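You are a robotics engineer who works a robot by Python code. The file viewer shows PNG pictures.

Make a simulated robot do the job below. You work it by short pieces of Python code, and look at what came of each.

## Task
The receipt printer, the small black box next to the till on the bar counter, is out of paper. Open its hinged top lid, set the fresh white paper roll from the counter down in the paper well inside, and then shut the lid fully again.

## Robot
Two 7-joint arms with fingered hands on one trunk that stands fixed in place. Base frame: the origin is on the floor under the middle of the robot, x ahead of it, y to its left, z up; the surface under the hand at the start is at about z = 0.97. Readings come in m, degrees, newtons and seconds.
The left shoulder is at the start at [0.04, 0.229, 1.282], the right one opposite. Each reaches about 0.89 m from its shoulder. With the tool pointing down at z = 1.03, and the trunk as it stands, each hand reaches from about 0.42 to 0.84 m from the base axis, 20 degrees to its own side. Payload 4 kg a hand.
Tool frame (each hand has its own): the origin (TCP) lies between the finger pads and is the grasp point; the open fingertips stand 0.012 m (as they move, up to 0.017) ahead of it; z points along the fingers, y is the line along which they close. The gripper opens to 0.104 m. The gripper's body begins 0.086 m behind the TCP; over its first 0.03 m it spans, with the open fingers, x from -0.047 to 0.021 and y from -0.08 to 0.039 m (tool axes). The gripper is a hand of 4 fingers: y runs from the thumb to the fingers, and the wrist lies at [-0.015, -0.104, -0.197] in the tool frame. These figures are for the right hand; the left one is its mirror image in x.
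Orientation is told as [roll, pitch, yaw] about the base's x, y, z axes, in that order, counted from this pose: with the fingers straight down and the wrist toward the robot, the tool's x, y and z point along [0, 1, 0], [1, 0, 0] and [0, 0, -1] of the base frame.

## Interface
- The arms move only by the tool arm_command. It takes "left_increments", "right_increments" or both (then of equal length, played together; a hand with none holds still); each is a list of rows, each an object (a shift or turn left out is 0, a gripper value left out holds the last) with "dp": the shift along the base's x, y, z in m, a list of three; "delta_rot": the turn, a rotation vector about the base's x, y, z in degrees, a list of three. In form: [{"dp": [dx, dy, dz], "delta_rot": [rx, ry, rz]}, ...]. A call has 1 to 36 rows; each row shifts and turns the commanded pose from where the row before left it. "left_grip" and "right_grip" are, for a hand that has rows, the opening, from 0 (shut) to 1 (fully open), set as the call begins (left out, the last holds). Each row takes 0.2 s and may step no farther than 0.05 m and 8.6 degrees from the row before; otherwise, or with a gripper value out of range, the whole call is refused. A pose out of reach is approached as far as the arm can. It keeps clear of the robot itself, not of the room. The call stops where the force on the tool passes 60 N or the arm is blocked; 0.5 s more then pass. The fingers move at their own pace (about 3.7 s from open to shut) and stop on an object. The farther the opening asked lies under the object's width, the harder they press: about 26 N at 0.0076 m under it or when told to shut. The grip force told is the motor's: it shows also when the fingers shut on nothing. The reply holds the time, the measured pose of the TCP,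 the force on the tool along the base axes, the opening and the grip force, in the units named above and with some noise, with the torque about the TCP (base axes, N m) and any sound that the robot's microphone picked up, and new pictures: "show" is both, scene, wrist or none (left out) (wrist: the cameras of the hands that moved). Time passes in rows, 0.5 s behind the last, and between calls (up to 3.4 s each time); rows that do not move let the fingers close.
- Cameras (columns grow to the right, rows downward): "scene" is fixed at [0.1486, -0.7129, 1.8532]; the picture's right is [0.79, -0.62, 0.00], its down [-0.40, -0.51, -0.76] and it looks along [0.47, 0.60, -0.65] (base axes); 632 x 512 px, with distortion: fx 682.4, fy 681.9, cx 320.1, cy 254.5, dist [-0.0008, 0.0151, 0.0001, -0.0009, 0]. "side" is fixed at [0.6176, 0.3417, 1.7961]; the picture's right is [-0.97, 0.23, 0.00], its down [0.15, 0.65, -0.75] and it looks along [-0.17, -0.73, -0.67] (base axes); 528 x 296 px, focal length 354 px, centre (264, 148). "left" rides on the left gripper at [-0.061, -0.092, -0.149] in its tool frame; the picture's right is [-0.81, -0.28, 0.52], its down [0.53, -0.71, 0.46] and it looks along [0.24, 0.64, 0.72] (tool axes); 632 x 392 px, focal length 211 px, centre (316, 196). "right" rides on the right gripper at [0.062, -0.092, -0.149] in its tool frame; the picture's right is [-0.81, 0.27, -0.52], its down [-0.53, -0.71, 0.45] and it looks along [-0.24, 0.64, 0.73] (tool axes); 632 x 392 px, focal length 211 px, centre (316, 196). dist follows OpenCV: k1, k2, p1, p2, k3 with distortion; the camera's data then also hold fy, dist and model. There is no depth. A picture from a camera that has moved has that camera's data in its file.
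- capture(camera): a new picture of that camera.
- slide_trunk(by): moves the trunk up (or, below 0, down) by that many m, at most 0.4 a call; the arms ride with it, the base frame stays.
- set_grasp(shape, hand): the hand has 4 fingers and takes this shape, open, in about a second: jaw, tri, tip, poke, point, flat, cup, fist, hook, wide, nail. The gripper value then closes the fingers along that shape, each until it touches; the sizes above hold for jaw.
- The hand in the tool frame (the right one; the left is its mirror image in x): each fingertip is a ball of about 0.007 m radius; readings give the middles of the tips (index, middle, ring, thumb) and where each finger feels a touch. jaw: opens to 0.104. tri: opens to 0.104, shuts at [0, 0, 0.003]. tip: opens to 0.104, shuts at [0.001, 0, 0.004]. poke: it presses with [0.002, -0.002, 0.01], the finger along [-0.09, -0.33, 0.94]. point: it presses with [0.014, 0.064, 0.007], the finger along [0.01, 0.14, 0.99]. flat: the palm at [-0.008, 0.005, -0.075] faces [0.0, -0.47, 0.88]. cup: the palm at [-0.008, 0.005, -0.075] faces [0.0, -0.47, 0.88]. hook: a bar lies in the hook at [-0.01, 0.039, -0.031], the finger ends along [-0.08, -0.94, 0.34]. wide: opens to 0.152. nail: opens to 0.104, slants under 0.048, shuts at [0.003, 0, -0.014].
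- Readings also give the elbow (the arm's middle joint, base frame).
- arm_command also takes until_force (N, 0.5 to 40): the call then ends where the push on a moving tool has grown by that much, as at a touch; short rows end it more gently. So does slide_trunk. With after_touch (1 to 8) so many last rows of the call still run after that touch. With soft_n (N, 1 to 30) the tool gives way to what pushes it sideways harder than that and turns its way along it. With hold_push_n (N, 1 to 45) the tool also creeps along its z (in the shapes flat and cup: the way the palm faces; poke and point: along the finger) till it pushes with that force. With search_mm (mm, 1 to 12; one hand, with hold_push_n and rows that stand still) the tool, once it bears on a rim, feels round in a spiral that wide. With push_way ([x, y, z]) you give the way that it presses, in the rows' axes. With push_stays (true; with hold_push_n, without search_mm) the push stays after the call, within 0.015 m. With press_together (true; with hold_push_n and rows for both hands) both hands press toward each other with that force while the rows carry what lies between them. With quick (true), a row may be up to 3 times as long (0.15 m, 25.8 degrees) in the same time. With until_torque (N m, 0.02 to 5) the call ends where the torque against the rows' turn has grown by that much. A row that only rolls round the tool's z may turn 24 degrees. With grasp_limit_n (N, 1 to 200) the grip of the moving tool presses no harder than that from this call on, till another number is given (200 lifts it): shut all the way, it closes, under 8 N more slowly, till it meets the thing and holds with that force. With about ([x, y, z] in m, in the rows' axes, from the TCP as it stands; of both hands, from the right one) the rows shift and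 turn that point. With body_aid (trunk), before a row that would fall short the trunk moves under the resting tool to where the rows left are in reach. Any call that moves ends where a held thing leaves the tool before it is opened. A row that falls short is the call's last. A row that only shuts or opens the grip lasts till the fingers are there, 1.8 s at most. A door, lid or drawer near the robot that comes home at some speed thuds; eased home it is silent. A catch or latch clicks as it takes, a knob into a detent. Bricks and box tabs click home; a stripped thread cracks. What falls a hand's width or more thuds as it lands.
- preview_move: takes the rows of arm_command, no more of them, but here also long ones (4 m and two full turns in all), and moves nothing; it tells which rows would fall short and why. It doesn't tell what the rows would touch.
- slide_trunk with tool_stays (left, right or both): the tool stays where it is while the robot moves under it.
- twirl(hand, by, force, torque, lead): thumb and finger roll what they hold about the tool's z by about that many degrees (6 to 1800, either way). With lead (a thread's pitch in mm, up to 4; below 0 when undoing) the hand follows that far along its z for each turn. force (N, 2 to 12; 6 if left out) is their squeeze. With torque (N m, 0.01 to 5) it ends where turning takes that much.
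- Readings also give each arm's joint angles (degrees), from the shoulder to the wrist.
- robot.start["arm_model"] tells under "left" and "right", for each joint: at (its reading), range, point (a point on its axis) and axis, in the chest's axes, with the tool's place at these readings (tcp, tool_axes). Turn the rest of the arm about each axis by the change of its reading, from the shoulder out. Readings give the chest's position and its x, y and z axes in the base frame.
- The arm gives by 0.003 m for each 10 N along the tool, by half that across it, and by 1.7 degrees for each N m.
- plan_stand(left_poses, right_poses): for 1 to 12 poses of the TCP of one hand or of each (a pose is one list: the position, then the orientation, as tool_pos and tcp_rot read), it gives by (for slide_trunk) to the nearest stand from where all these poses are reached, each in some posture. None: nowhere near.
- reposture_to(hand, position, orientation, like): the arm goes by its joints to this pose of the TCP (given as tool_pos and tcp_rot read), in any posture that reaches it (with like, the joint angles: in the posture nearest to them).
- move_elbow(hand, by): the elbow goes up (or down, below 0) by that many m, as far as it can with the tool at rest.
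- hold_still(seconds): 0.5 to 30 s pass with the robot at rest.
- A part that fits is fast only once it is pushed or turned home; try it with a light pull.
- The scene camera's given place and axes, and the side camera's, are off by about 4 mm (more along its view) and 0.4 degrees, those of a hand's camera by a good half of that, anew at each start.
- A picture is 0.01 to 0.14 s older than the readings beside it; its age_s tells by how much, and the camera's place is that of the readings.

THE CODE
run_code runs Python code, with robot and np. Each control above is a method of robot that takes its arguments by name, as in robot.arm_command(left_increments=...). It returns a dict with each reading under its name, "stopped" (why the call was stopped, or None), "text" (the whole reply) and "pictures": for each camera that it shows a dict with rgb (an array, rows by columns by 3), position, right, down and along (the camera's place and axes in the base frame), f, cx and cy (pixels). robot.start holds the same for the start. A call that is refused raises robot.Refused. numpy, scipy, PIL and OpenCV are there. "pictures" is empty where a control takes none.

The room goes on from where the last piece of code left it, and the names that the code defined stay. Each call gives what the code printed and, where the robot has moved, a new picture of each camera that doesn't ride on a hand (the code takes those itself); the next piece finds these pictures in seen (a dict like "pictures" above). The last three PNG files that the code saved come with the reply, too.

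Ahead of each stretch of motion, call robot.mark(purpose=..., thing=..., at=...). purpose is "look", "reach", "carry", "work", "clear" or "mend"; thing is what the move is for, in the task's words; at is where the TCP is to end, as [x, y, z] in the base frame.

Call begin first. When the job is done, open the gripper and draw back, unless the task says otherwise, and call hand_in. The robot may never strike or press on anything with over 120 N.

Request:
begin()

```text
The code runs in /workdir/runs/start0.
time_s: 0.0
left_tool_pos: [0.3794, -0.0562, 1.3863]
left_tcp_rot: [0.1, -0.1, 0.1]
left_force: [0.4, 0.1, 0.4]
left_wrist_torque: [0.03, 0.03, 0.0]
left_finger_gap: 0.1036
left_finger_force: 0.1
left_shape: jaw
left_fingertips: [[-0.006, 0.0577, 0.0028], [0.0112, 0.0589, 0.0046], [0.0281, 0.0604, -0.0005], [0.0001, -0.0589, 0.0023]]
left_joint angles: [137.8, 12.2, -82.2, 102.6, -78.2, 97.5, -88.1]
left_elbow: [0.2672, 0.275, 1.5387]
right_tool_pos: [0.3192, -0.3217, 1.4292]
right_tcp_rot: [-0.1, 0.0, 0.1]
right_force: [0.0, 0.4, -0.4]
right_wrist_torque: [0.0, -0.01, -0.04]
right_finger_gap: 0.1035
right_finger_force: 0.1
right_shape: jaw
right_fingertips: [[0.0057, 0.0579, 0.0037], [-0.0109, 0.0582, 0.0042], [-0.0278, 0.0594, 0.0004], [0.0006, -0.0592, 0.0021]]
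right_joint angles: [29.2, 128.4, 20.4, 117.6, -52.2, 80.4, -145.9]
right_elbow: [-0.0409, -0.4931, 1.491]
trunk travel left (down, up): [-0.487, 0.02]
chest position: [0.0168, -0.0007, 1.2806]
chest axes: [[0.9999, 0.0002, -0.0132], [-0.0002, 1.0, 0.0], [0.0132, 0.0, 0.9999]]
at 0 s; pictures: scene, side
```

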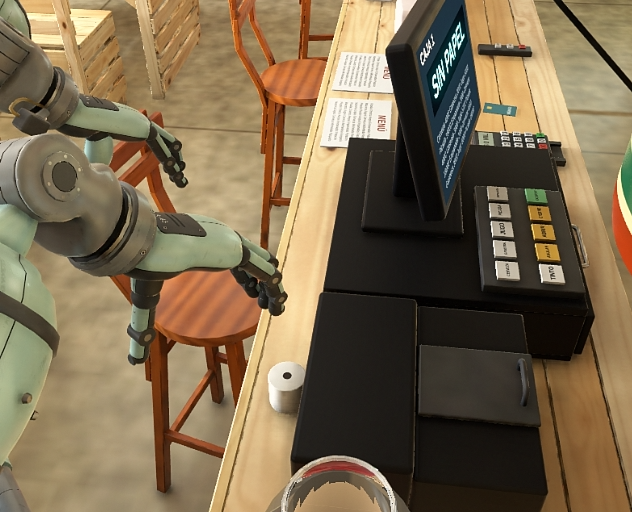

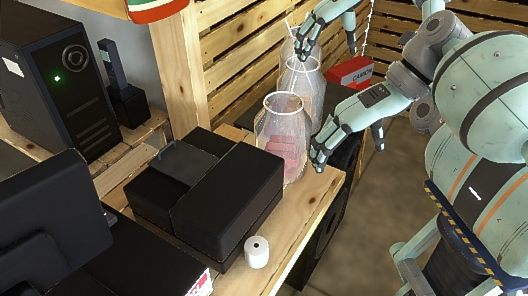

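```python
from PIL import Image
import cv2
print(robot.start.keys())
print(robot.start['arm_model'])
P={}
for c in ['scene','side','left','right']:
    r=robot.capture(camera=c)
    p=r['pictures'][c]; P[c]=p
    print(c,{k:v for k,v in p.items() if k!='rgb'})
    im=Image.fromarray(p['rgb']); im.save(f'/workdir/runs/start0/{c}0_raw.png')
def up(p,name,box=None,s=2,gamma=1.0):
    a=p['rgb'] if isinstance(p,dict) else p
    a=(255*(a/255.)**gamma).astype(np.uint8)
    im=Image.fromarray(a)
    if box: im=im.crop(box)
    im=im.resize((int(im.width*s),int(im.height*s)),Image.BICUBIC); im.save(name)
up(P['left'],'l.png',gamma=.7);up(P['right'],'r.png',gamma=.7);up(P['side'],'s.png',s=3,gamma=.7)
```

```text
dict_keys(['stopped', 'text', 'time_s', 'left_tool_pos', 'left_tcp_rot', 'left_force', 'left_wrist_torque', 'left_finger_gap', 'left_finger_force', 'left_shape', 'left_fingertips', 'left_joint angles', 'left_elbow', 'right_tool_pos', 'right_tcp_rot', 'right_force', 'right_wrist_torque', 'right_finger_gap', 'right_finger_force', 'right_shape', 'right_fingertips', 'right_joint angles', 'right_elbow', 'trunk travel left (down, up)', 'chest position', 'chest axes', 'pictures', 'arm_model'])
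{'left': {'at': [137.81, 12.19, -82.21, 102.65, -78.23, 97.47, -88.1], 'range': [[-66.0, 170.0], [-23.0, 147.0], [-147.0, 147.0], [2.0, 144.0], [-164.0, 164.0], [-115.0, 115.0], [-172.0, 172.0]], 'point': [[0.023, 0.158, 0.0007], [0.023, 0.2289, 0.0007], [0.0899, 0.2508, 0.0764], [0.247, 0.2722, 0.2606], [0.2558, 0.172, 0.2921], [0.2331, -0.0407, 0.3093], [0.2674, -0.0406, 0.2663]], 'axis': [[0.0, -1.0, 0.0], [-0.7497, 0.0, 0.6618], [-0.6469, -0.2111, -0.7328], [0.7617, -0.1326, -0.6342], [0.1058, 0.9912, -0.0802], [0.7812, -0.033, 0.6234], [-0.6238, -0.0014, 0.7816]], 'slides': [False, False, False, False, False, False, False], 'tcp': [0.343, -0.0554, 0.115], 'tool_axes': [[-0.001, 1.0, 0.001], [0.9996, 0.001, 0.0278], [0.0278, 0.001, -0.9996]]}, 'right': {'at': [29.16, 128.37, 20.41, 117.57, -52.21, 80.35, -145.85], 'range': [[-66.0, 170.0], [-23.0, 147.0], [-147.0, 147.0], [2.0, 144.0], [-164.0, 164.0], [-115.0, 115.0], [-172.0, 172.0]], 'point': [[0.023, -0.1579, 0.0007], [0.023, -0.2289, 0.0007], [-0.0089, -0.3099, 0.0563], [-0.063, -0.4924, 0.2075], [0.0131, -0.4545, 0.2698], [0.1724, -0.3355, 0.3504], [0.2066, -0.3355, 0.3073]], 'axis': [[0.0, -1.0, 0.0], [-0.8668, 0.0, -0.4987], [-0.3095, -0.784, 0.538], [-0.6687, 0.5818, 0.463], [0.7425, 0.5547, 0.3754], [-0.4402, 0.8266, -0.3507], [0.6222, -0.0009, -0.7829]], 'slides': [False, False, False, False, False, False, False], 'tcp': [0.2819, -0.3207, 0.1558], 'tool_axes': [[-0.0009, 1.0, -0.0018], [0.9997, 0.0009, 0.0258], [0.0258, -0.0018, -0.9997]]}}
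scene {'position': array([ 0.1486, -0.7129,  1.8532]), 'right': array([ 0.7852, -0.6192,  0.    ]), 'down': array([-0.4007, -0.5081, -0.7624]), 'along': array([ 0.4721,  0.5987, -0.6471]), 'f': 682.4, 'cx': 320.1, 'cy': 254.5, 'fy': 681.9, 'dist': array([-0.0008,  0.0151,  0.0001, -0.0009,  0.    ]), 'model': 'radial', 'age_s': 0.073}
side {'position': array([0.6176, 0.3417, 1.7961]), 'right': array([-0.9739,  0.2271,  0.    ]), 'down': array([ 0.1513,  0.649 , -0.7456]), 'along': array([-0.1693, -0.7261, -0.6664]), 'f': 354.5, 'cx': 264.0, 'cy': 148.0, 'age_s': 0.073}
left {'position': array([ 0.2885, -0.1169,  1.5366]), 'right': array([-0.2752, -0.8095, -0.5186]), 'down': array([-0.7128,  0.5337, -0.455 ]), 'along': array([ 0.6452,  0.2444, -0.7239]), 'f': 210.6, 'cx': 316.0, 'cy': 196.0, 'age_s': 0.04}
right {'position': array([ 0.2257, -0.2591,  1.5797]), 'right': array([ 0.2755, -0.8093,  0.5188]), 'down': array([-0.7138, -0.5337, -0.4534]), 'along': array([ 0.6438, -0.2454, -0.7248]), 'f': 210.6, 'cx': 316.0, 'cy': 196.0, 'age_s': 0.043}
at 0 s; pictures: l.png, r.png, s.png
```

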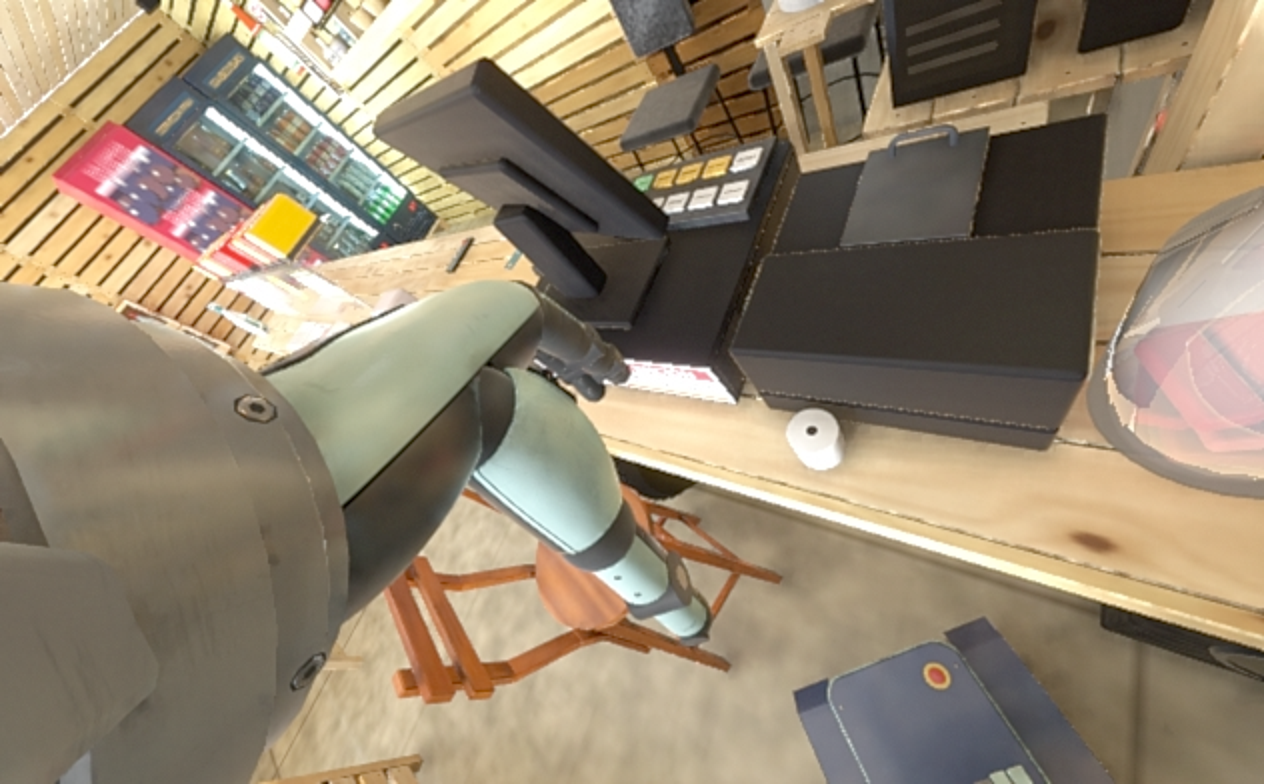

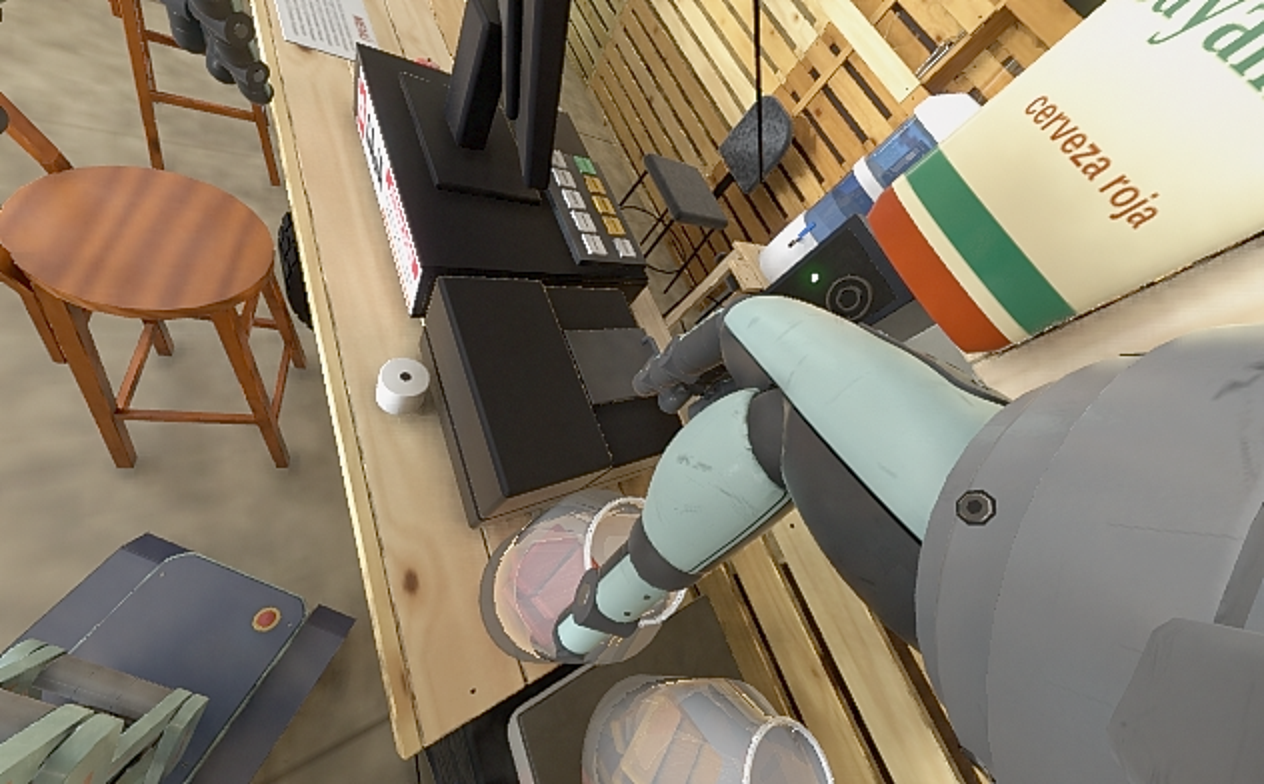

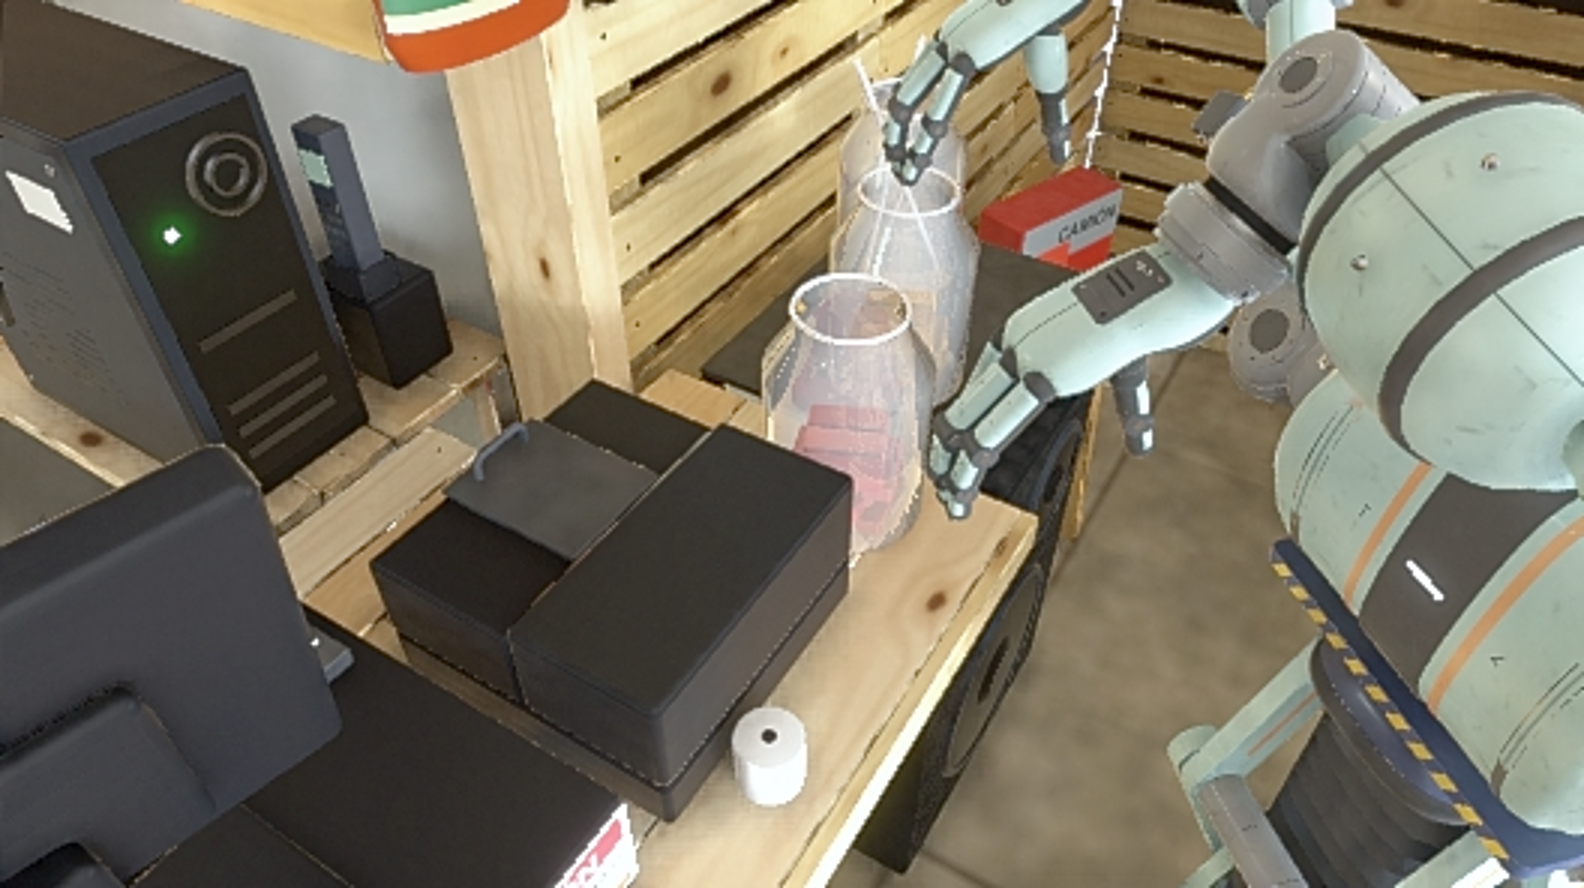

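```python
from PIL import ImageDraw
def zoom(p,name,box,s=6,gamma=.6,step=10):
    a=p['rgb'] if isinstance(p,dict) else p
    a=(255*(a/255.)**gamma).astype(np.uint8)
    im=Image.fromarray(a).crop(box); im=im.resize((im.width*s,im.height*s),Image.BICUBIC)
    d=ImageDraw.Draw(im)
    for x in range((box[0]//step+1)*step,box[2],step):
        X=(x-box[0]+.5)*s; d.line([(X,0),(X,8)],fill=(255,0,0)); d.text((X-8,9),str(x),fill=(255,0,0))
    for y in range((box[1]//step+1)*step,box[3],step):
        Y=(y-box[1]+.5)*s; d.line([(0,Y),(8,Y)],fill=(255,0,0)); d.text((10,Y-5),str(y),fill=(255,0,0))
    im.save(name); return im
def avg(c,n=6):
    ps=[robot.capture(camera=c)['pictures'][c] for i in range(n)]
    p=dict(ps[0]); p['rgb']=np.mean([q['rgb'] for q in ps],0).astype(np.uint8)
    for k in ['position','right','down','along']: p[k]=np.mean([q[k] for q in ps],0)
    return p
for c in P: P[c]=avg(c)
zoom(P['scene'],'a.png',(260,280,560,512),s=5)
zoom(P['side'],'b.png',(110,110,300,280),s=7)
zoom(P['left'],'c.png',(355,45,565,245),s=6)
```

```text
at 0 s; pictures: a.png, b.png, c.png
```

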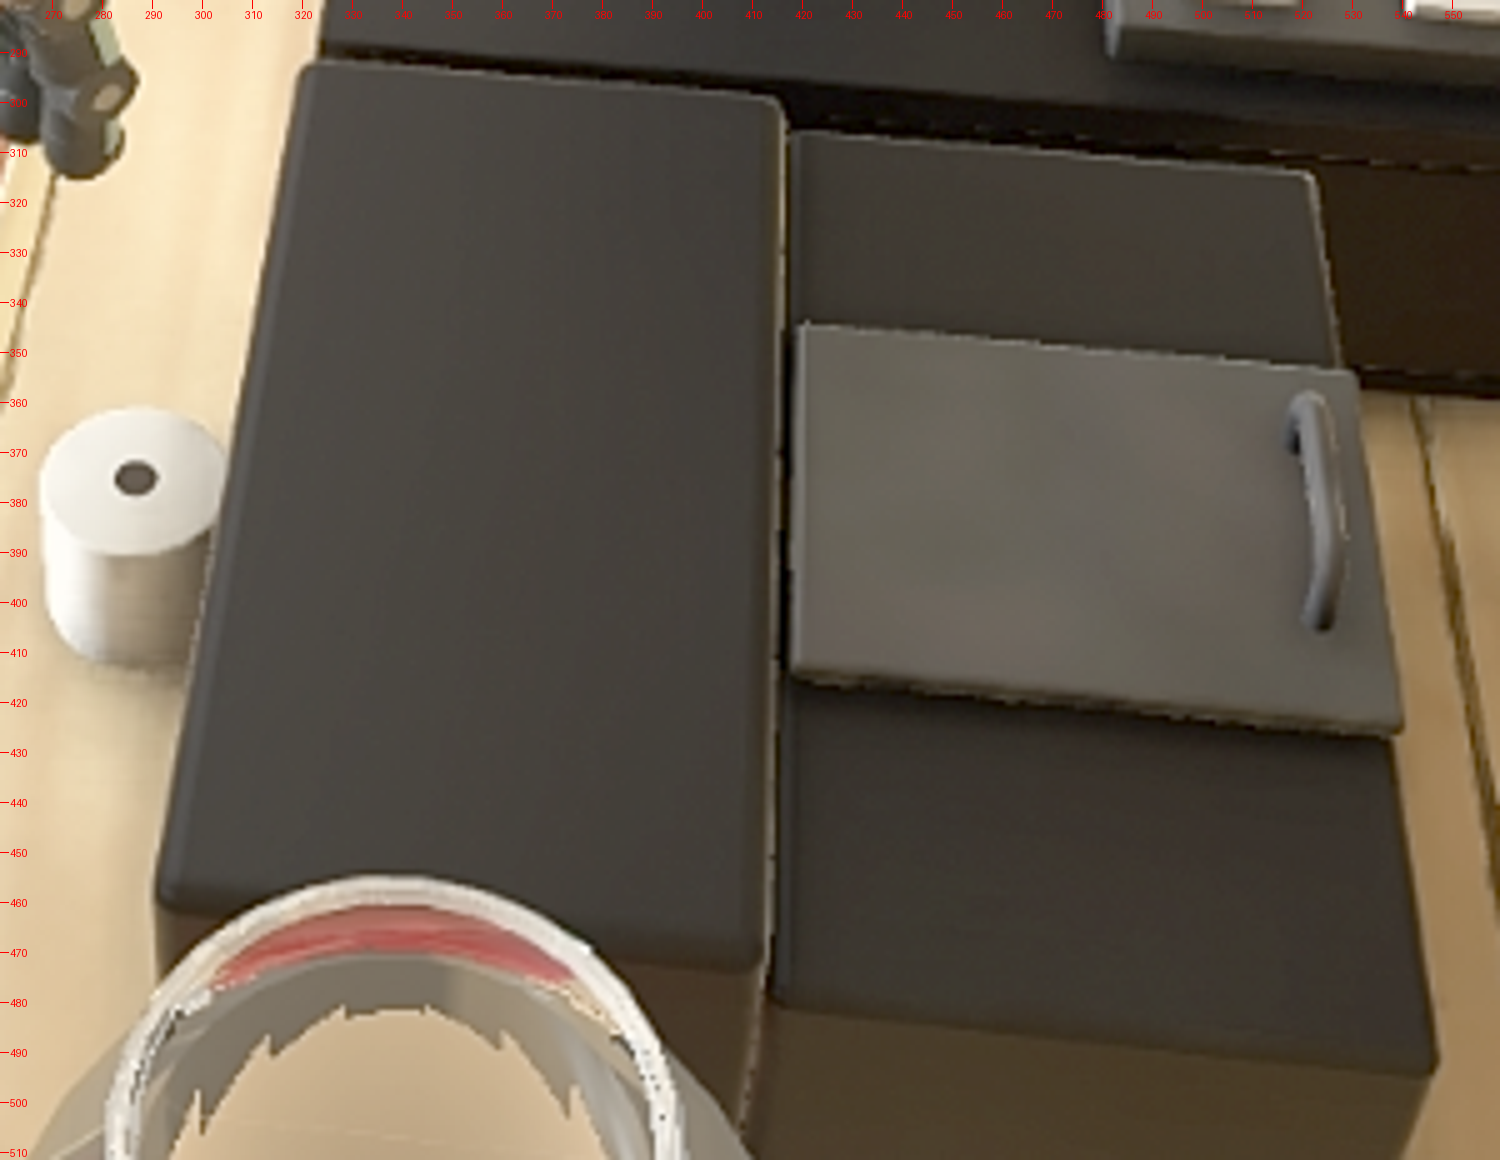

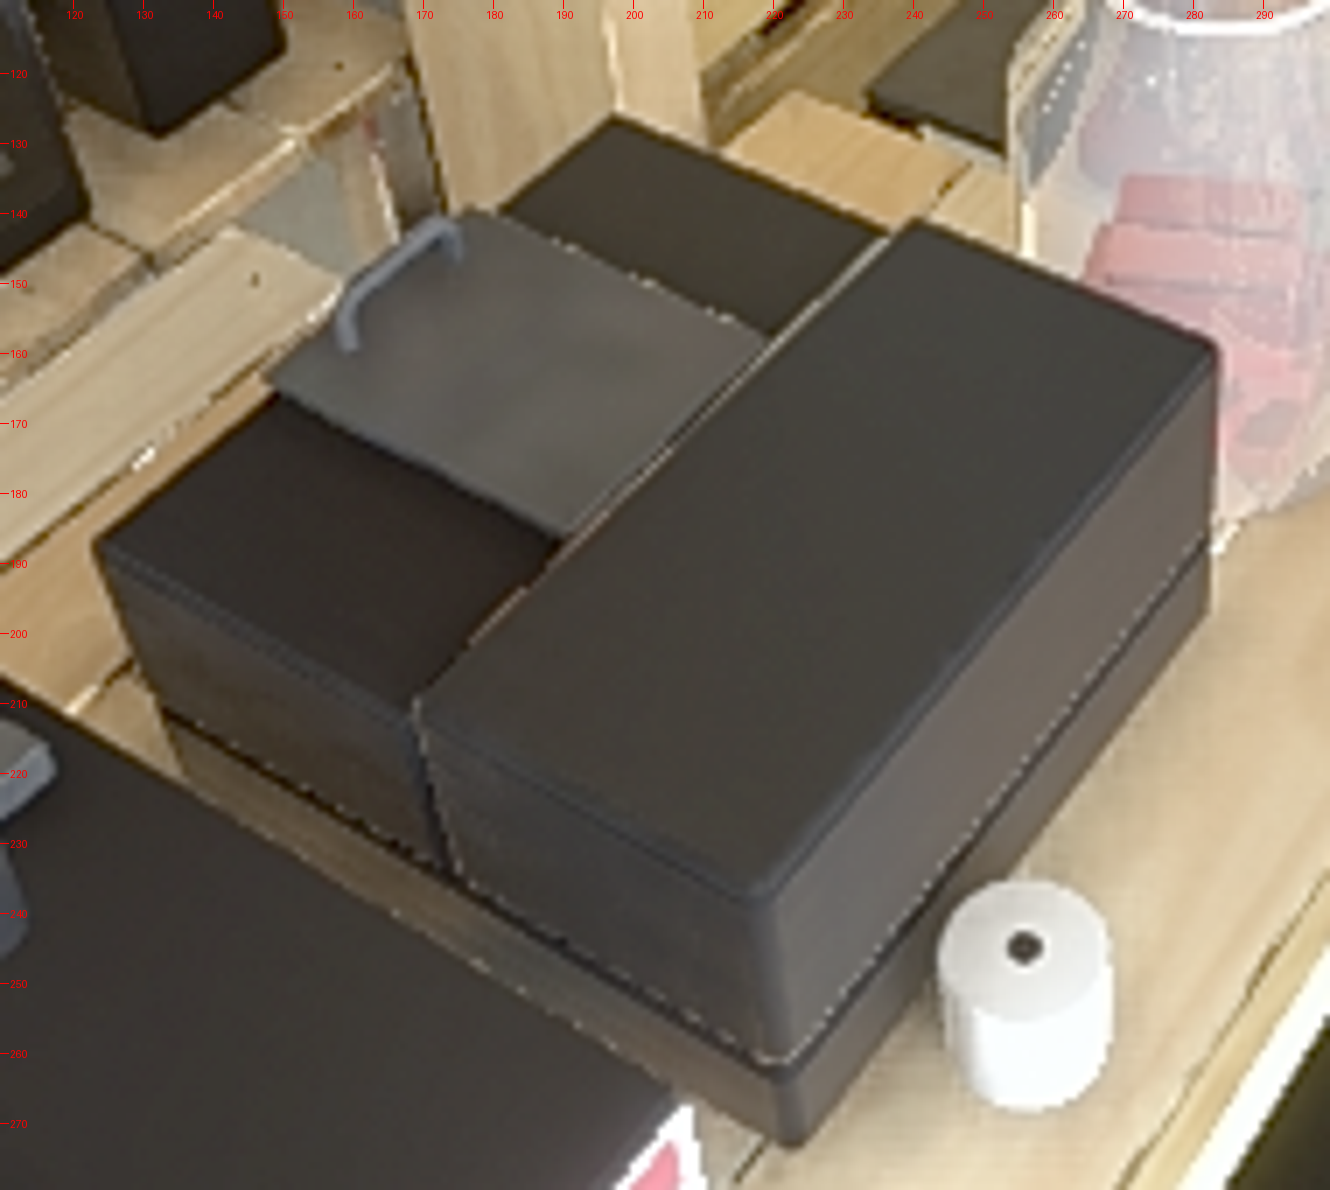

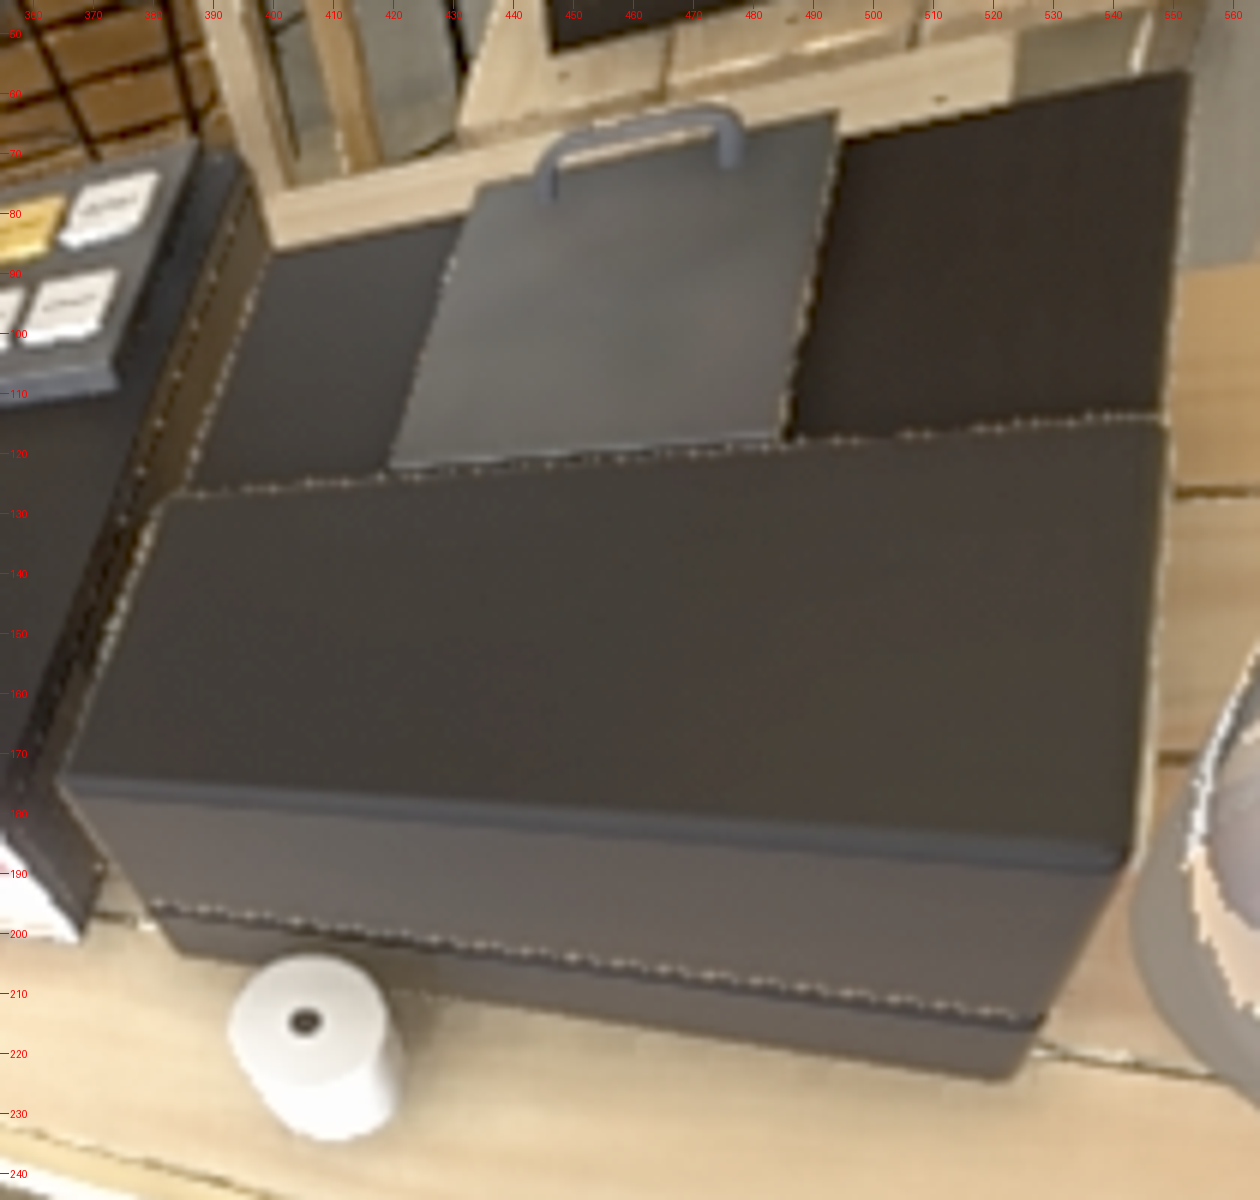

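```python
def ray(p,uv):
    u,v=uv
    x=(u-p['cx'])/p['f']; y=(v-p['cy'])/p.get('fy',p['f'])
    if 'dist' in p:
        K=np.array([[p['f'],0,p['cx']],[0,p['fy'],p['cy']],[0,0,1]])
        x,y=cv2.undistortPoints(np.array([[[u,v]]],float),K,np.array(p['dist']))[0,0]
    d=np.array(p['along'])+x*np.array(p['right'])+y*np.array(p['down'])
    return np.array(p['position']),d/np.linalg.norm(d)
def proj(p,X):
    d=np.array(X)-p['position']; z=d@p['along']
    x=d@p['right']/z;y=d@p['down']/z
    if 'dist' in p:
        k1,k2,p1,p2,k3=p['dist']; r2=x*x+y*y
        x,y=(x*(1+k1*r2+k2*r2*r2)+2*p1*x*y+p2*(r2+2*x*x), y*(1+k1*r2+k2*r2*r2)+p1*(r2+2*y*y)+2*p2*x*y)
    return np.array([p['cx']+p['f']*x,p['cy']+p.get('fy',p['f'])*y])
def tri(obs):
    A=np.zeros((3,3));b=np.zeros(3)
    for p,uv in obs:
        o,d=ray(p,uv);M=np.eye(3)-np.outer(d,d);A+=M;b+=M@o
    X=np.linalg.solve(A,b)
    return X,[np.round(proj(p,X)-uv,1).tolist() for p,uv in obs]
def onz(p,uv,z):
    o,d=ray(p,uv);return o+d*(z-o[2])/d[2]
def Z(box,s): return lambda x,y:(box[0]+x/s-.5,box[1]+y/s-.5)
A=lambda x,y:(P['scene'],Z((260,280),5)(x,y))
B=lambda x,y:(P['side'],Z((110,110),7)(x,y))
C=lambda x,y:(P['left'],Z((355,45),6)(x,y))
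D=lambda x,y:(P['right'],Z((0,0),2)(x,y))
pts={
'rolltop':[A(136,478),B(1024,947),C(305,1022),D(405,376)],
'lid_hingeL':[A(801,322),B(566,535),C(390,468),D(565,330)],
'lid_hingeR':[A(791,672),B(770,337),C(783,435),D(593,404)],
'lid_farL':[A(1357,371),B(263,380),C(478,186)],
'lid_farR':[A(1404,727),B(471,206),C(838,111)],
'h_footL':[A(1298,445),B(348,347),C(545,200)],
'h_footR':[A(1319,622),B(452,255),C(729,165)],
'blk_nearL':[A(303,63),B(760,895),C(58,778),D(441,279)],
'blk_nearR':[A(158,905),B(1219,347),C(1130,858),D(505,497)],
'blk_farL':[A(783,99),B(416,700),C(165,497),D(543,281)],
'blk_farR':[A(762,968),B(917,217),C(1166,418),D(611,466)],
'body_farL':[A(1314,173),B(93,543),C(272,250)],
'body_farR':[A(1439,1070),B(615,113),C(1190,70)],
'base_nearL':[B(793,1148),C(180,955)],
'base_nearR':[B(1212,610),C(1012,1082),D(474,528)],
}
X={}
for k,o in pts.items():
    X[k],e=tri(o);print(k,X[k].round(4),e)
zoom(avg('right'),'d.png',(180,125,360,275),s=7)
```

```text
rolltop [ 0.5251 -0.1435  1.0304] [[-3.6, 0.8], [0.1, 0.9], [0.6, 0.7], [3.2, -1.4]]
lid_hingeL [ 0.662  -0.2842  1.1299] [[-2.5, 0.8], [-0.1, 0.8], [0.2, 0.9], [2.1, -0.8]]
lid_hingeR [ 0.5758 -0.3688  1.1303] [[-2.3, 0.4], [0.3, 1.0], [0.1, 1.2], [2.5, -1.0]]
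lid_farL [ 0.7712 -0.3945  1.1309] [[-1.9, 0.7], [-1.0, -0.4], [0.3, -0.1]]
lid_farR [ 0.687  -0.4779  1.1315] [[-0.8, -0.3], [-0.4, 0.1], [0.8, -0.3]]
h_footL [ 0.7378 -0.4019  1.1324] [[-1.1, -0.2], [-0.6, 0.1], [0.7, -0.3]]
h_footR [ 0.6951 -0.4443  1.1334] [[-0.6, -0.4], [-0.2, 0.6], [0.9, -0.8]]
blk_nearL [ 0.6147 -0.1161  1.1333] [[-2.3, 0.9], [-0.4, 0.6], [1.6, 1.5], [2.2, -2.2]]
blk_nearR [ 0.4067 -0.3233  1.1312] [[-3.1, 0.6], [0.4, 0.8], [0.6, 2.0], [3.7, -2.1]]
blk_farL [ 0.7177 -0.2179  1.1333] [[-3.2, 1.1], [-0.7, 0.8], [0.9, 0.4], [1.8, -1.1]]
blk_farR [ 0.5083 -0.4255  1.1309] [[-3.8, 0.9], [-0.1, 1.1], [0.9, 1.8], [3.2, -1.7]]
body_farL [ 0.8327 -0.3318  1.1209] [[-1.9, 0.6], [-1.1, -0.2], [0.4, -0.3]]
body_farR [ 0.6232 -0.5406  1.1207] [[-0.8, -0.1], [-0.3, 0.2], [0.8, -0.5]]
base_nearL [ 0.6148 -0.1172  0.978 ] [[0.3, 0.3], [0.1, -0.3]]
base_nearR [ 0.4048 -0.3226  0.9782] [[0.2, 0.2], [1.1, 1.3], [1.0, -1.1]]
at 0 s; pictures: d.png
```

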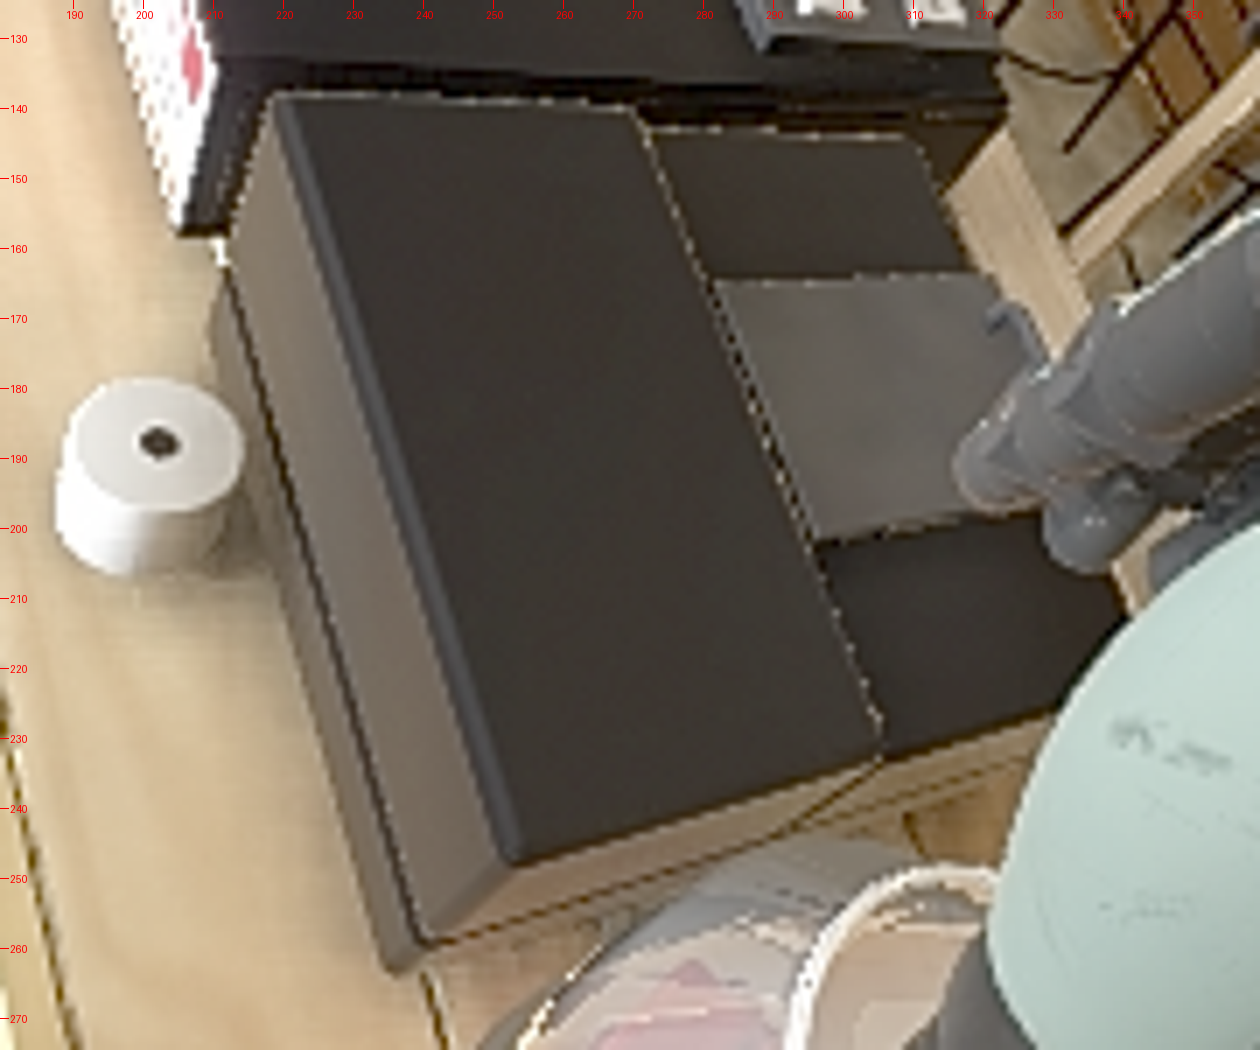

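```python
from scipy.optimize import least_squares
from scipy.spatial.transform import Rotation as Rot
D2=lambda x,y:(P['right'],Z((180,125),7)(x,y))
pts['rolltop'][3]=D2(158,441); pts['lid_hingeL'][3]=D2(716,282); pts['lid_hingeR'][3]=D2(815,541)
pts['blk_nearL'][3]=D2(274,93); pts['blk_nearR'][3]=D2(510,866); pts['blk_farL'][3]=D2(636,108); pts['blk_farR'][3]=D2(888,756); pts['base_nearR'][2]=D2(392,973)
names=list(P); keys=list(pts)
def corr(p,d):
    q=dict(p); R=Rot.from_rotvec(d[3:]).as_matrix()
    q['position']=p['position']+d[:3]
    for k in ['right','down','along']: q[k]=R@p[k]
    return q
cid={id(P[n]):i for i,n in enumerate(names)}
def res(x):
    cs=[corr(P[n],x[6*i:6*i+6]) for i,n in enumerate(names)]
    Y=x[24:].reshape(-1,3); r=[]
    for k,y in zip(keys,Y):
        w=3 if k=='rolltop' else 1.5
        for p,uv in pts[k]: r+=list((proj(cs[cid[id(p)]],y)-uv)*w)
    for i in range(4):
        s=1 if i<2 else .6
        r+=list(x[6*i:6*i+3]/(.003*s))+list(x[6*i+3:6*i+6]/np.radians(.3*s))
    return np.array(r)
s=least_squares(res,np.r_[np.zeros(24),np.array([X[k] for k in keys]).ravel()])
CC={n:s.x[6*i:6*i+6] for i,n in enumerate(names)}
for n in names: print(n,(CC[n][:3]*1000).round(1),np.degrees(CC[n][3:]).round(2))
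print(np.sqrt(np.mean(s.fun**2)))
U=np.array([1,-1,0])/2**.5; V=np.array([1,1,0])/2**.5; W=np.array([0,0,1.])
uvw=lambda p:np.array([p@U,p@V,p[2]])
for k,y in zip(keys,s.x[24:].reshape(-1,3)):
    X[k]=y; print(k,y.round(4),uvw(y).round(4))
Q={n:corr(P[n],CC[n]) for n in names}
cv=lambda o:(Q[names[cid[id(o[0])]]],o[1])
for k,o in {'barmid':[A(1322,495),B(395,260),C(637,129)],'jarrim':[(P['scene'],(338,510)),(P['side'],(283,102.3)),D(635,562)],
  'jar2rim':[(P['side'],(302.5,63.5)),D(790,785)],
  'mon_low_near':[(P['scene'],(424,219)),(P['side'],(113,241)),D(524,187)],
  'mon_top_near':[(P['scene'],(388,48)),(P['side'],(82,160))]}.items():
    y,e=tri([cv(a) for a in o]); X[k]=y; print(k,y.round(4),uvw(y).round(4),e)
# roll diameter
for o1,o2 in [(B(937,950),B(1112,950)),(C(229,1025),C(388,1015)),(D2(74,445),D2(244,445)),(A(40,482),A(136,478))]:
    print(np.linalg.norm(onz(*cv(o1),X['rolltop'][2])-onz(*cv(o2),X['rolltop'][2])))
# hanging thing: bottom rim rays at several heights
for z in [1.3,1.35,1.4,1.45,1.5]:
    print(z,[onz(*cv(o),z)[:2].round(3) for o in [D(868,222),D(900,300),D(965,350),(P['side'],(135,23)),(P['side'],(165,16)),(P['side'],(187,5)),(P['scene'],(615,240))]])
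```

```text
scene [0.1 0.7 0.3] [0.12 0.29 0.24]
side [-0.6  0.5  0. ] [ 0.13 -0.   -0.14]
left [-2.3  0.8 -1.4] [ 0.04  0.1  -0.05]
right [ 2.5 -1.2  1.3] [-0.08 -0.24 -0.09]
0.46963316629686086
rolltop [ 0.5233 -0.1423  1.031 ] [0.4706 0.2694 1.031 ]
lid_hingeL [ 0.6587 -0.2827  1.1311] [0.6657 0.2659 1.1311]
lid_hingeR [ 0.5726 -0.3673  1.1314] [0.6646 0.1451 1.1314]
lid_farL [ 0.7669 -0.3915  1.1305] [0.8192 0.2655 1.1305]
lid_farR [ 0.6826 -0.4747  1.1305] [0.8183 0.147  1.1305]
h_footL [ 0.7333 -0.3988  1.1314] [0.8005 0.2365 1.1314]
h_footR [ 0.6906 -0.4409  1.132 ] [0.8001 0.1765 1.132 ]
blk_nearL [ 0.6121 -0.114   1.1346] [0.5135 0.3522 1.1346]
blk_nearR [ 0.4048 -0.3222  1.1319] [0.514  0.0584 1.1319]
blk_farL [ 0.7147 -0.2164  1.1344] [0.6583 0.3524 1.1344]
blk_farR [ 0.5068 -0.4244  1.132 ] [0.6585 0.0582 1.132 ]
body_farL [ 0.8282 -0.3288  1.1204] [0.8181 0.3531 1.1204]
body_farR [ 0.6191 -0.5372  1.1197] [0.8176 0.0579 1.1197]
base_nearL [ 0.6131 -0.1165  0.9737] [0.5159 0.3511 0.9737]
base_nearR [ 0.4042 -0.3215  0.9776] [0.5132 0.0585 0.9776]
barmid [ 0.7109 -0.4219  1.1521] [0.8011 0.2044 1.1521] [[1.0, -1.5], [0.2, 0.1], [0.5, 0.6]]
jarrim [ 0.3739 -0.4464  1.2259] [ 0.5801 -0.0513  1.2259] [[-0.7, 0.5], [0.8, 0.8], [1.7, -1.1]]
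jar2rim [ 0.2581 -0.6399  1.2336] [ 0.635  -0.2699  1.2336] [[-0.3, -0.4], [-0.9, 0.3]]
mon_low_near [ 0.8187 -0.1206  1.1793] [0.6642 0.4936 1.1793] [[-0.9, 0.4], [0.4, 0.9], [1.1, -0.3]]
mon_top_near [ 0.779  -0.0561  1.4588] [0.5905 0.5111 1.4588] [[0.2, -0.2], [0.3, 0.2]]
0.0618713614533305
0.06037900569829208
0.05722535597434637
0.029518874576823253
1.3 [array([ 1.47 , -0.811]), array([ 1.171, -0.881]), array([ 1.22 , -1.143]), array([ 0.775, -0.925]), array([ 0.673, -0.965]), array([ 0.588, -1.055]), array([ 0.86, -0.41])]
1.35 [array([ 1.249, -0.713]), array([ 1.003, -0.771]), array([ 1.043, -0.986]), array([ 0.759, -0.797]), array([ 0.667, -0.833]), array([ 0.591, -0.914]), array([ 0.796, -0.437])]
1.4 [array([ 1.028, -0.615]), array([ 0.836, -0.66 ]), array([ 0.867, -0.829]), array([ 0.743, -0.67 ]), array([ 0.661, -0.701]), array([ 0.594, -0.773]), array([ 0.732, -0.465])]
1.45 [array([ 0.807, -0.517]), array([ 0.668, -0.55 ]), array([ 0.69 , -0.672]), array([ 0.727, -0.542]), array([ 0.656, -0.569]), array([ 0.597, -0.632]), array([ 0.667, -0.492])]
1.5 [array([ 0.586, -0.419]), array([ 0.5  , -0.439]), array([ 0.514, -0.515]), array([ 0.711, -0.414]), array([ 0.65 , -0.438]), array([ 0.6  , -0.492]), array([ 0.603, -0.519])]
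at 0 s; pictures: none, as the robot has not moved
```

```python
obs=[cv(o) for o in [D(868,222),D(886,268),D(920,312),D(962,350),(P['side'],(135,23.5)),(P['side'],(150,22)),(P['side'],(165,17.5)),(P['side'],(180,10)),(P['side'],(187,4)),(P['scene'],(615,240)),(P['scene'],(630,268))]]
f=lambda x:[np.linalg.norm(onz(*o,x[2])[:2]-x[:2])-x[3] for o in obs]
s=least_squares(f,[.7,-.62,1.44,.09]);print(s.x.round(3),np.round(s.fun,3),uvw(s.x[:3]))
LAMP=s.x
AM=robot.start['arm_model']
R0=np.array([[0,1,0],[1,0,0],[0,0,-1.]]).T
def Rof(rpy): return Rot.from_euler('xyz',rpy,degrees=True).as_matrix()@R0
def rpyof(R): return Rot.from_matrix(R@R0.T).as_euler('xyz',degrees=True)
def fk(q,hand='right',st=robot.start):
    m=AM[hand]; T=np.eye(4); ps=[]
    Cx=np.array(st['chest axes']).T; c=np.array(st['chest position'])
    for i in range(7):
        p=np.array(m['point'][i]);a=np.array(m['axis'][i]);a=a/np.linalg.norm(a)
        ps.append(c+Cx@(T[:3,:3]@p+T[:3,3]))
        R=Rot.from_rotvec(a*np.radians(q[i]-m['at'][i])).as_matrix()
        Ti=np.eye(4);Ti[:3,:3]=R;Ti[:3,3]=p-R@p;T=T@Ti
    return c+Cx@(T[:3,:3]@np.array(m['tcp'])+T[:3,3]), Cx@T[:3,:3]@np.array(m['tool_axes']).T, np.array(ps)
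print(fk(robot.start['right_joint angles']))
xyz=lambda u,v,z:u*U+v*V+z*W
print(robot.preview_move(right_increments=[{'dp':list(xyz(.8,.215,1.2)-robot.start['right_tool_pos']),'delta_rot':[0,0,-45]},{'dp':[0,0,-.055]}])['text'])
```

```text
[ 0.703 -0.58   1.47   0.098] [ 0.006  0.009  0.003 -0.005 -0.003 -0.004 -0.009 -0.005  0.007  0.001
 -0.001] [0.90770268 0.08681123 1.47039998]
(array([ 0.30044851, -0.32141491,  1.43258331]), array([[-0.00147512,  0.99994689,  0.01204026],
       [ 0.99999542,  0.00146895, -0.00333318],
       [-0.0033299 ,  0.01203701, -0.99994356]]), array([[ 0.03983852, -0.1585954 ,  1.28099633],
       [ 0.03985272, -0.2295954 ,  1.28099633],
       [ 0.00864624, -0.31056822,  1.3370271 ],
       [-0.04356514, -0.49299938,  1.48897058],
       [ 0.0333302 , -0.45504605,  1.55025108],
       [ 0.19364652, -0.33597177,  1.62869199],
       [ 0.22724972, -0.33602032,  1.58512601]]))
every row is in reach
right fingertips at the last pose, as now bent (base frame): [[0.762, -0.45, 1.142], [0.75, -0.463, 1.141], [0.738, -0.475, 1.145], [0.675, -0.371, 1.143]]
at 0 s; pictures: scene, side
```

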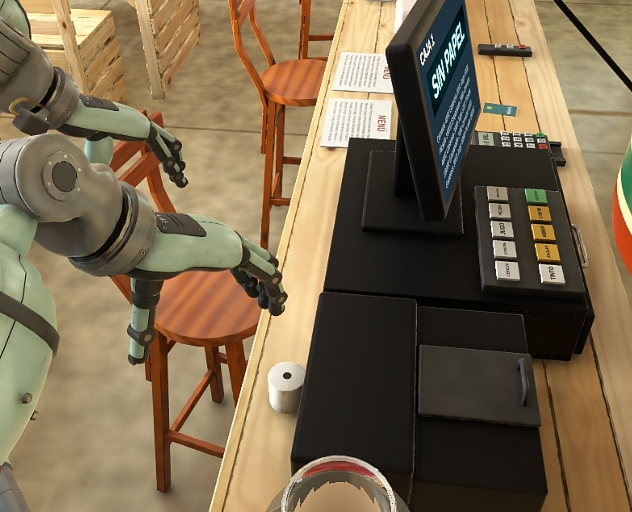

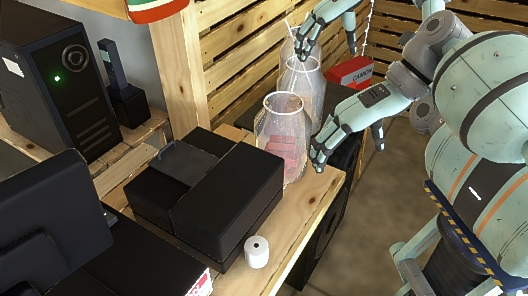

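```python
from scipy.interpolate import CubicSpline, PchipInterpolator
from scipy.spatial.transform import Slerp, RotationSpline
last=robot.start
def pose(h='right',r=None):
    r=r or last; return np.array(r[h+'_tool_pos']),Rof(r[h+'_tcp_rot'])
def rows_of(ps):
    return [{'dp':(b[0]-a[0]).tolist(),'delta_rot':Rot.from_matrix(b[1]@a[1].T).as_rotvec(degrees=True).tolist()} for a,b in zip(ps[:-1],ps[1:])]
def path(wps,vs=.035,ws=6.5,n=None):
    p=np.array([w[0] for w in wps]); R=Rot.from_matrix([w[1] for w in wps])
    d=[max(np.linalg.norm(p[i+1]-p[i])/vs,np.degrees((R[i+1]*R[i].inv()).magnitude())/ws,1e-3) for i in range(len(p)-1)]
    t=np.r_[0,np.cumsum(d)]
    n=n or max(2,int(np.ceil(t[-1]*1.35)))
    s=np.linspace(0,1,201); vel=np.minimum(1,np.minimum(s+.02,1.02-s)/.25); c=np.r_[0,np.cumsum((vel[1:]+vel[:-1])/2)];c/=c[-1]
    tt=np.clip(np.interp(np.linspace(0,1,n+1),s,c)*t[-1],0,t[-1])
    pp=PchipInterpolator(t,p)(tt)
    rv=(R*R[0].inv()).as_rotvec(); RR=(Rot.from_rotvec(PchipInterpolator(t,rv)(tt))*R[0]).as_matrix()
    return list(zip(pp,RR))
def show(r,h='right'):
    global last; last=r
    print('stopped:',r['stopped'],'t',r['time_s'])
    print({k[len(h)+1:]:r[k] for k in r if k.startswith(h)})
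    print('uvw',uvw(np.array(r[h+'_tool_pos'])).round(4),'F uvw',uvw(np.array(r[h+'_force'])).round(1))
    print({k:r[k] for k in r if not k.startswith(('left','right')) and k not in('text','pictures','stopped','time_s','chest axes')})
Rh=Rof([0,0,-45])
pit=lambda a:Rot.from_rotvec(-V*np.radians(a)).as_matrix()
print(pit(90)@U)
HINGE=xyz(.666,.2155,1.127); BAR=xyz(.8007,.2155,1.152)
def lidpose(th,ph,off=.004):
    b=HINGE+pit(th)@(BAR-HINGE); R=pit(ph)@Rh
    return b+R[:,2]*off,R
for th,ph in [(0,0),(30,12),(60,28),(90,45),(110,55)]:
    p,R=lidpose(th,ph); w=p+R@[-.015,-.104,-.197]; c=p+R@[.062,-.092,-.149]
    lt=np.array([.437,-.062,1.383])
    print(th,uvw(p).round(3),'wrist',w.round(3),np.linalg.norm(w-lt).round(3),'cam',c.round(3),np.linalg.norm(c-lt).round(3))
ps=[pose(),(lidpose(0,0)[0]+[0,0,.05],Rh)]+[lidpose(t,t/2) for t in range(0,111,10)]
print(robot.preview_move(right_increments=rows_of(ps))['text'])
```

```text
[ 7.85046229e-17 -5.55111512e-17  1.00000000e+00]
0 [0.801 0.216 1.148] wrist [ 0.634 -0.351  1.345] 0.352 cam [ 0.697 -0.305  1.297] 0.366
30 [0.771 0.216 1.212] wrist [ 0.586 -0.302  1.383] 0.283 cam [ 0.656 -0.263  1.339] 0.301
60 [0.714 0.215 1.253] wrist [ 0.516 -0.232  1.378] 0.188 cam [ 0.594 -0.201  1.341] 0.214
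90 [0.644 0.215 1.259] wrist [ 0.447 -0.163  1.325] 0.117 cam [ 0.531 -0.139  1.299] 0.147
110 [0.6   0.215 1.243] wrist [ 0.41  -0.126  1.271] 0.132 cam [ 0.497 -0.104  1.253] 0.149
right hand would fall short: row 13 (row 13: joint 2, 6 at its end (1 is at the shoulder); short by 0.011 m and 2.0 degrees; another posture of the arm reaches the last pose; with body_aid the robot looks for a place from which the rows are in reach)
right fingertips at the last pose, as now bent (base frame): [[0.605, -0.292, 1.288], [0.594, -0.305, 1.289], [0.579, -0.315, 1.291], [0.552, -0.248, 1.193]]
at 0 s; pictures: scene, side
```

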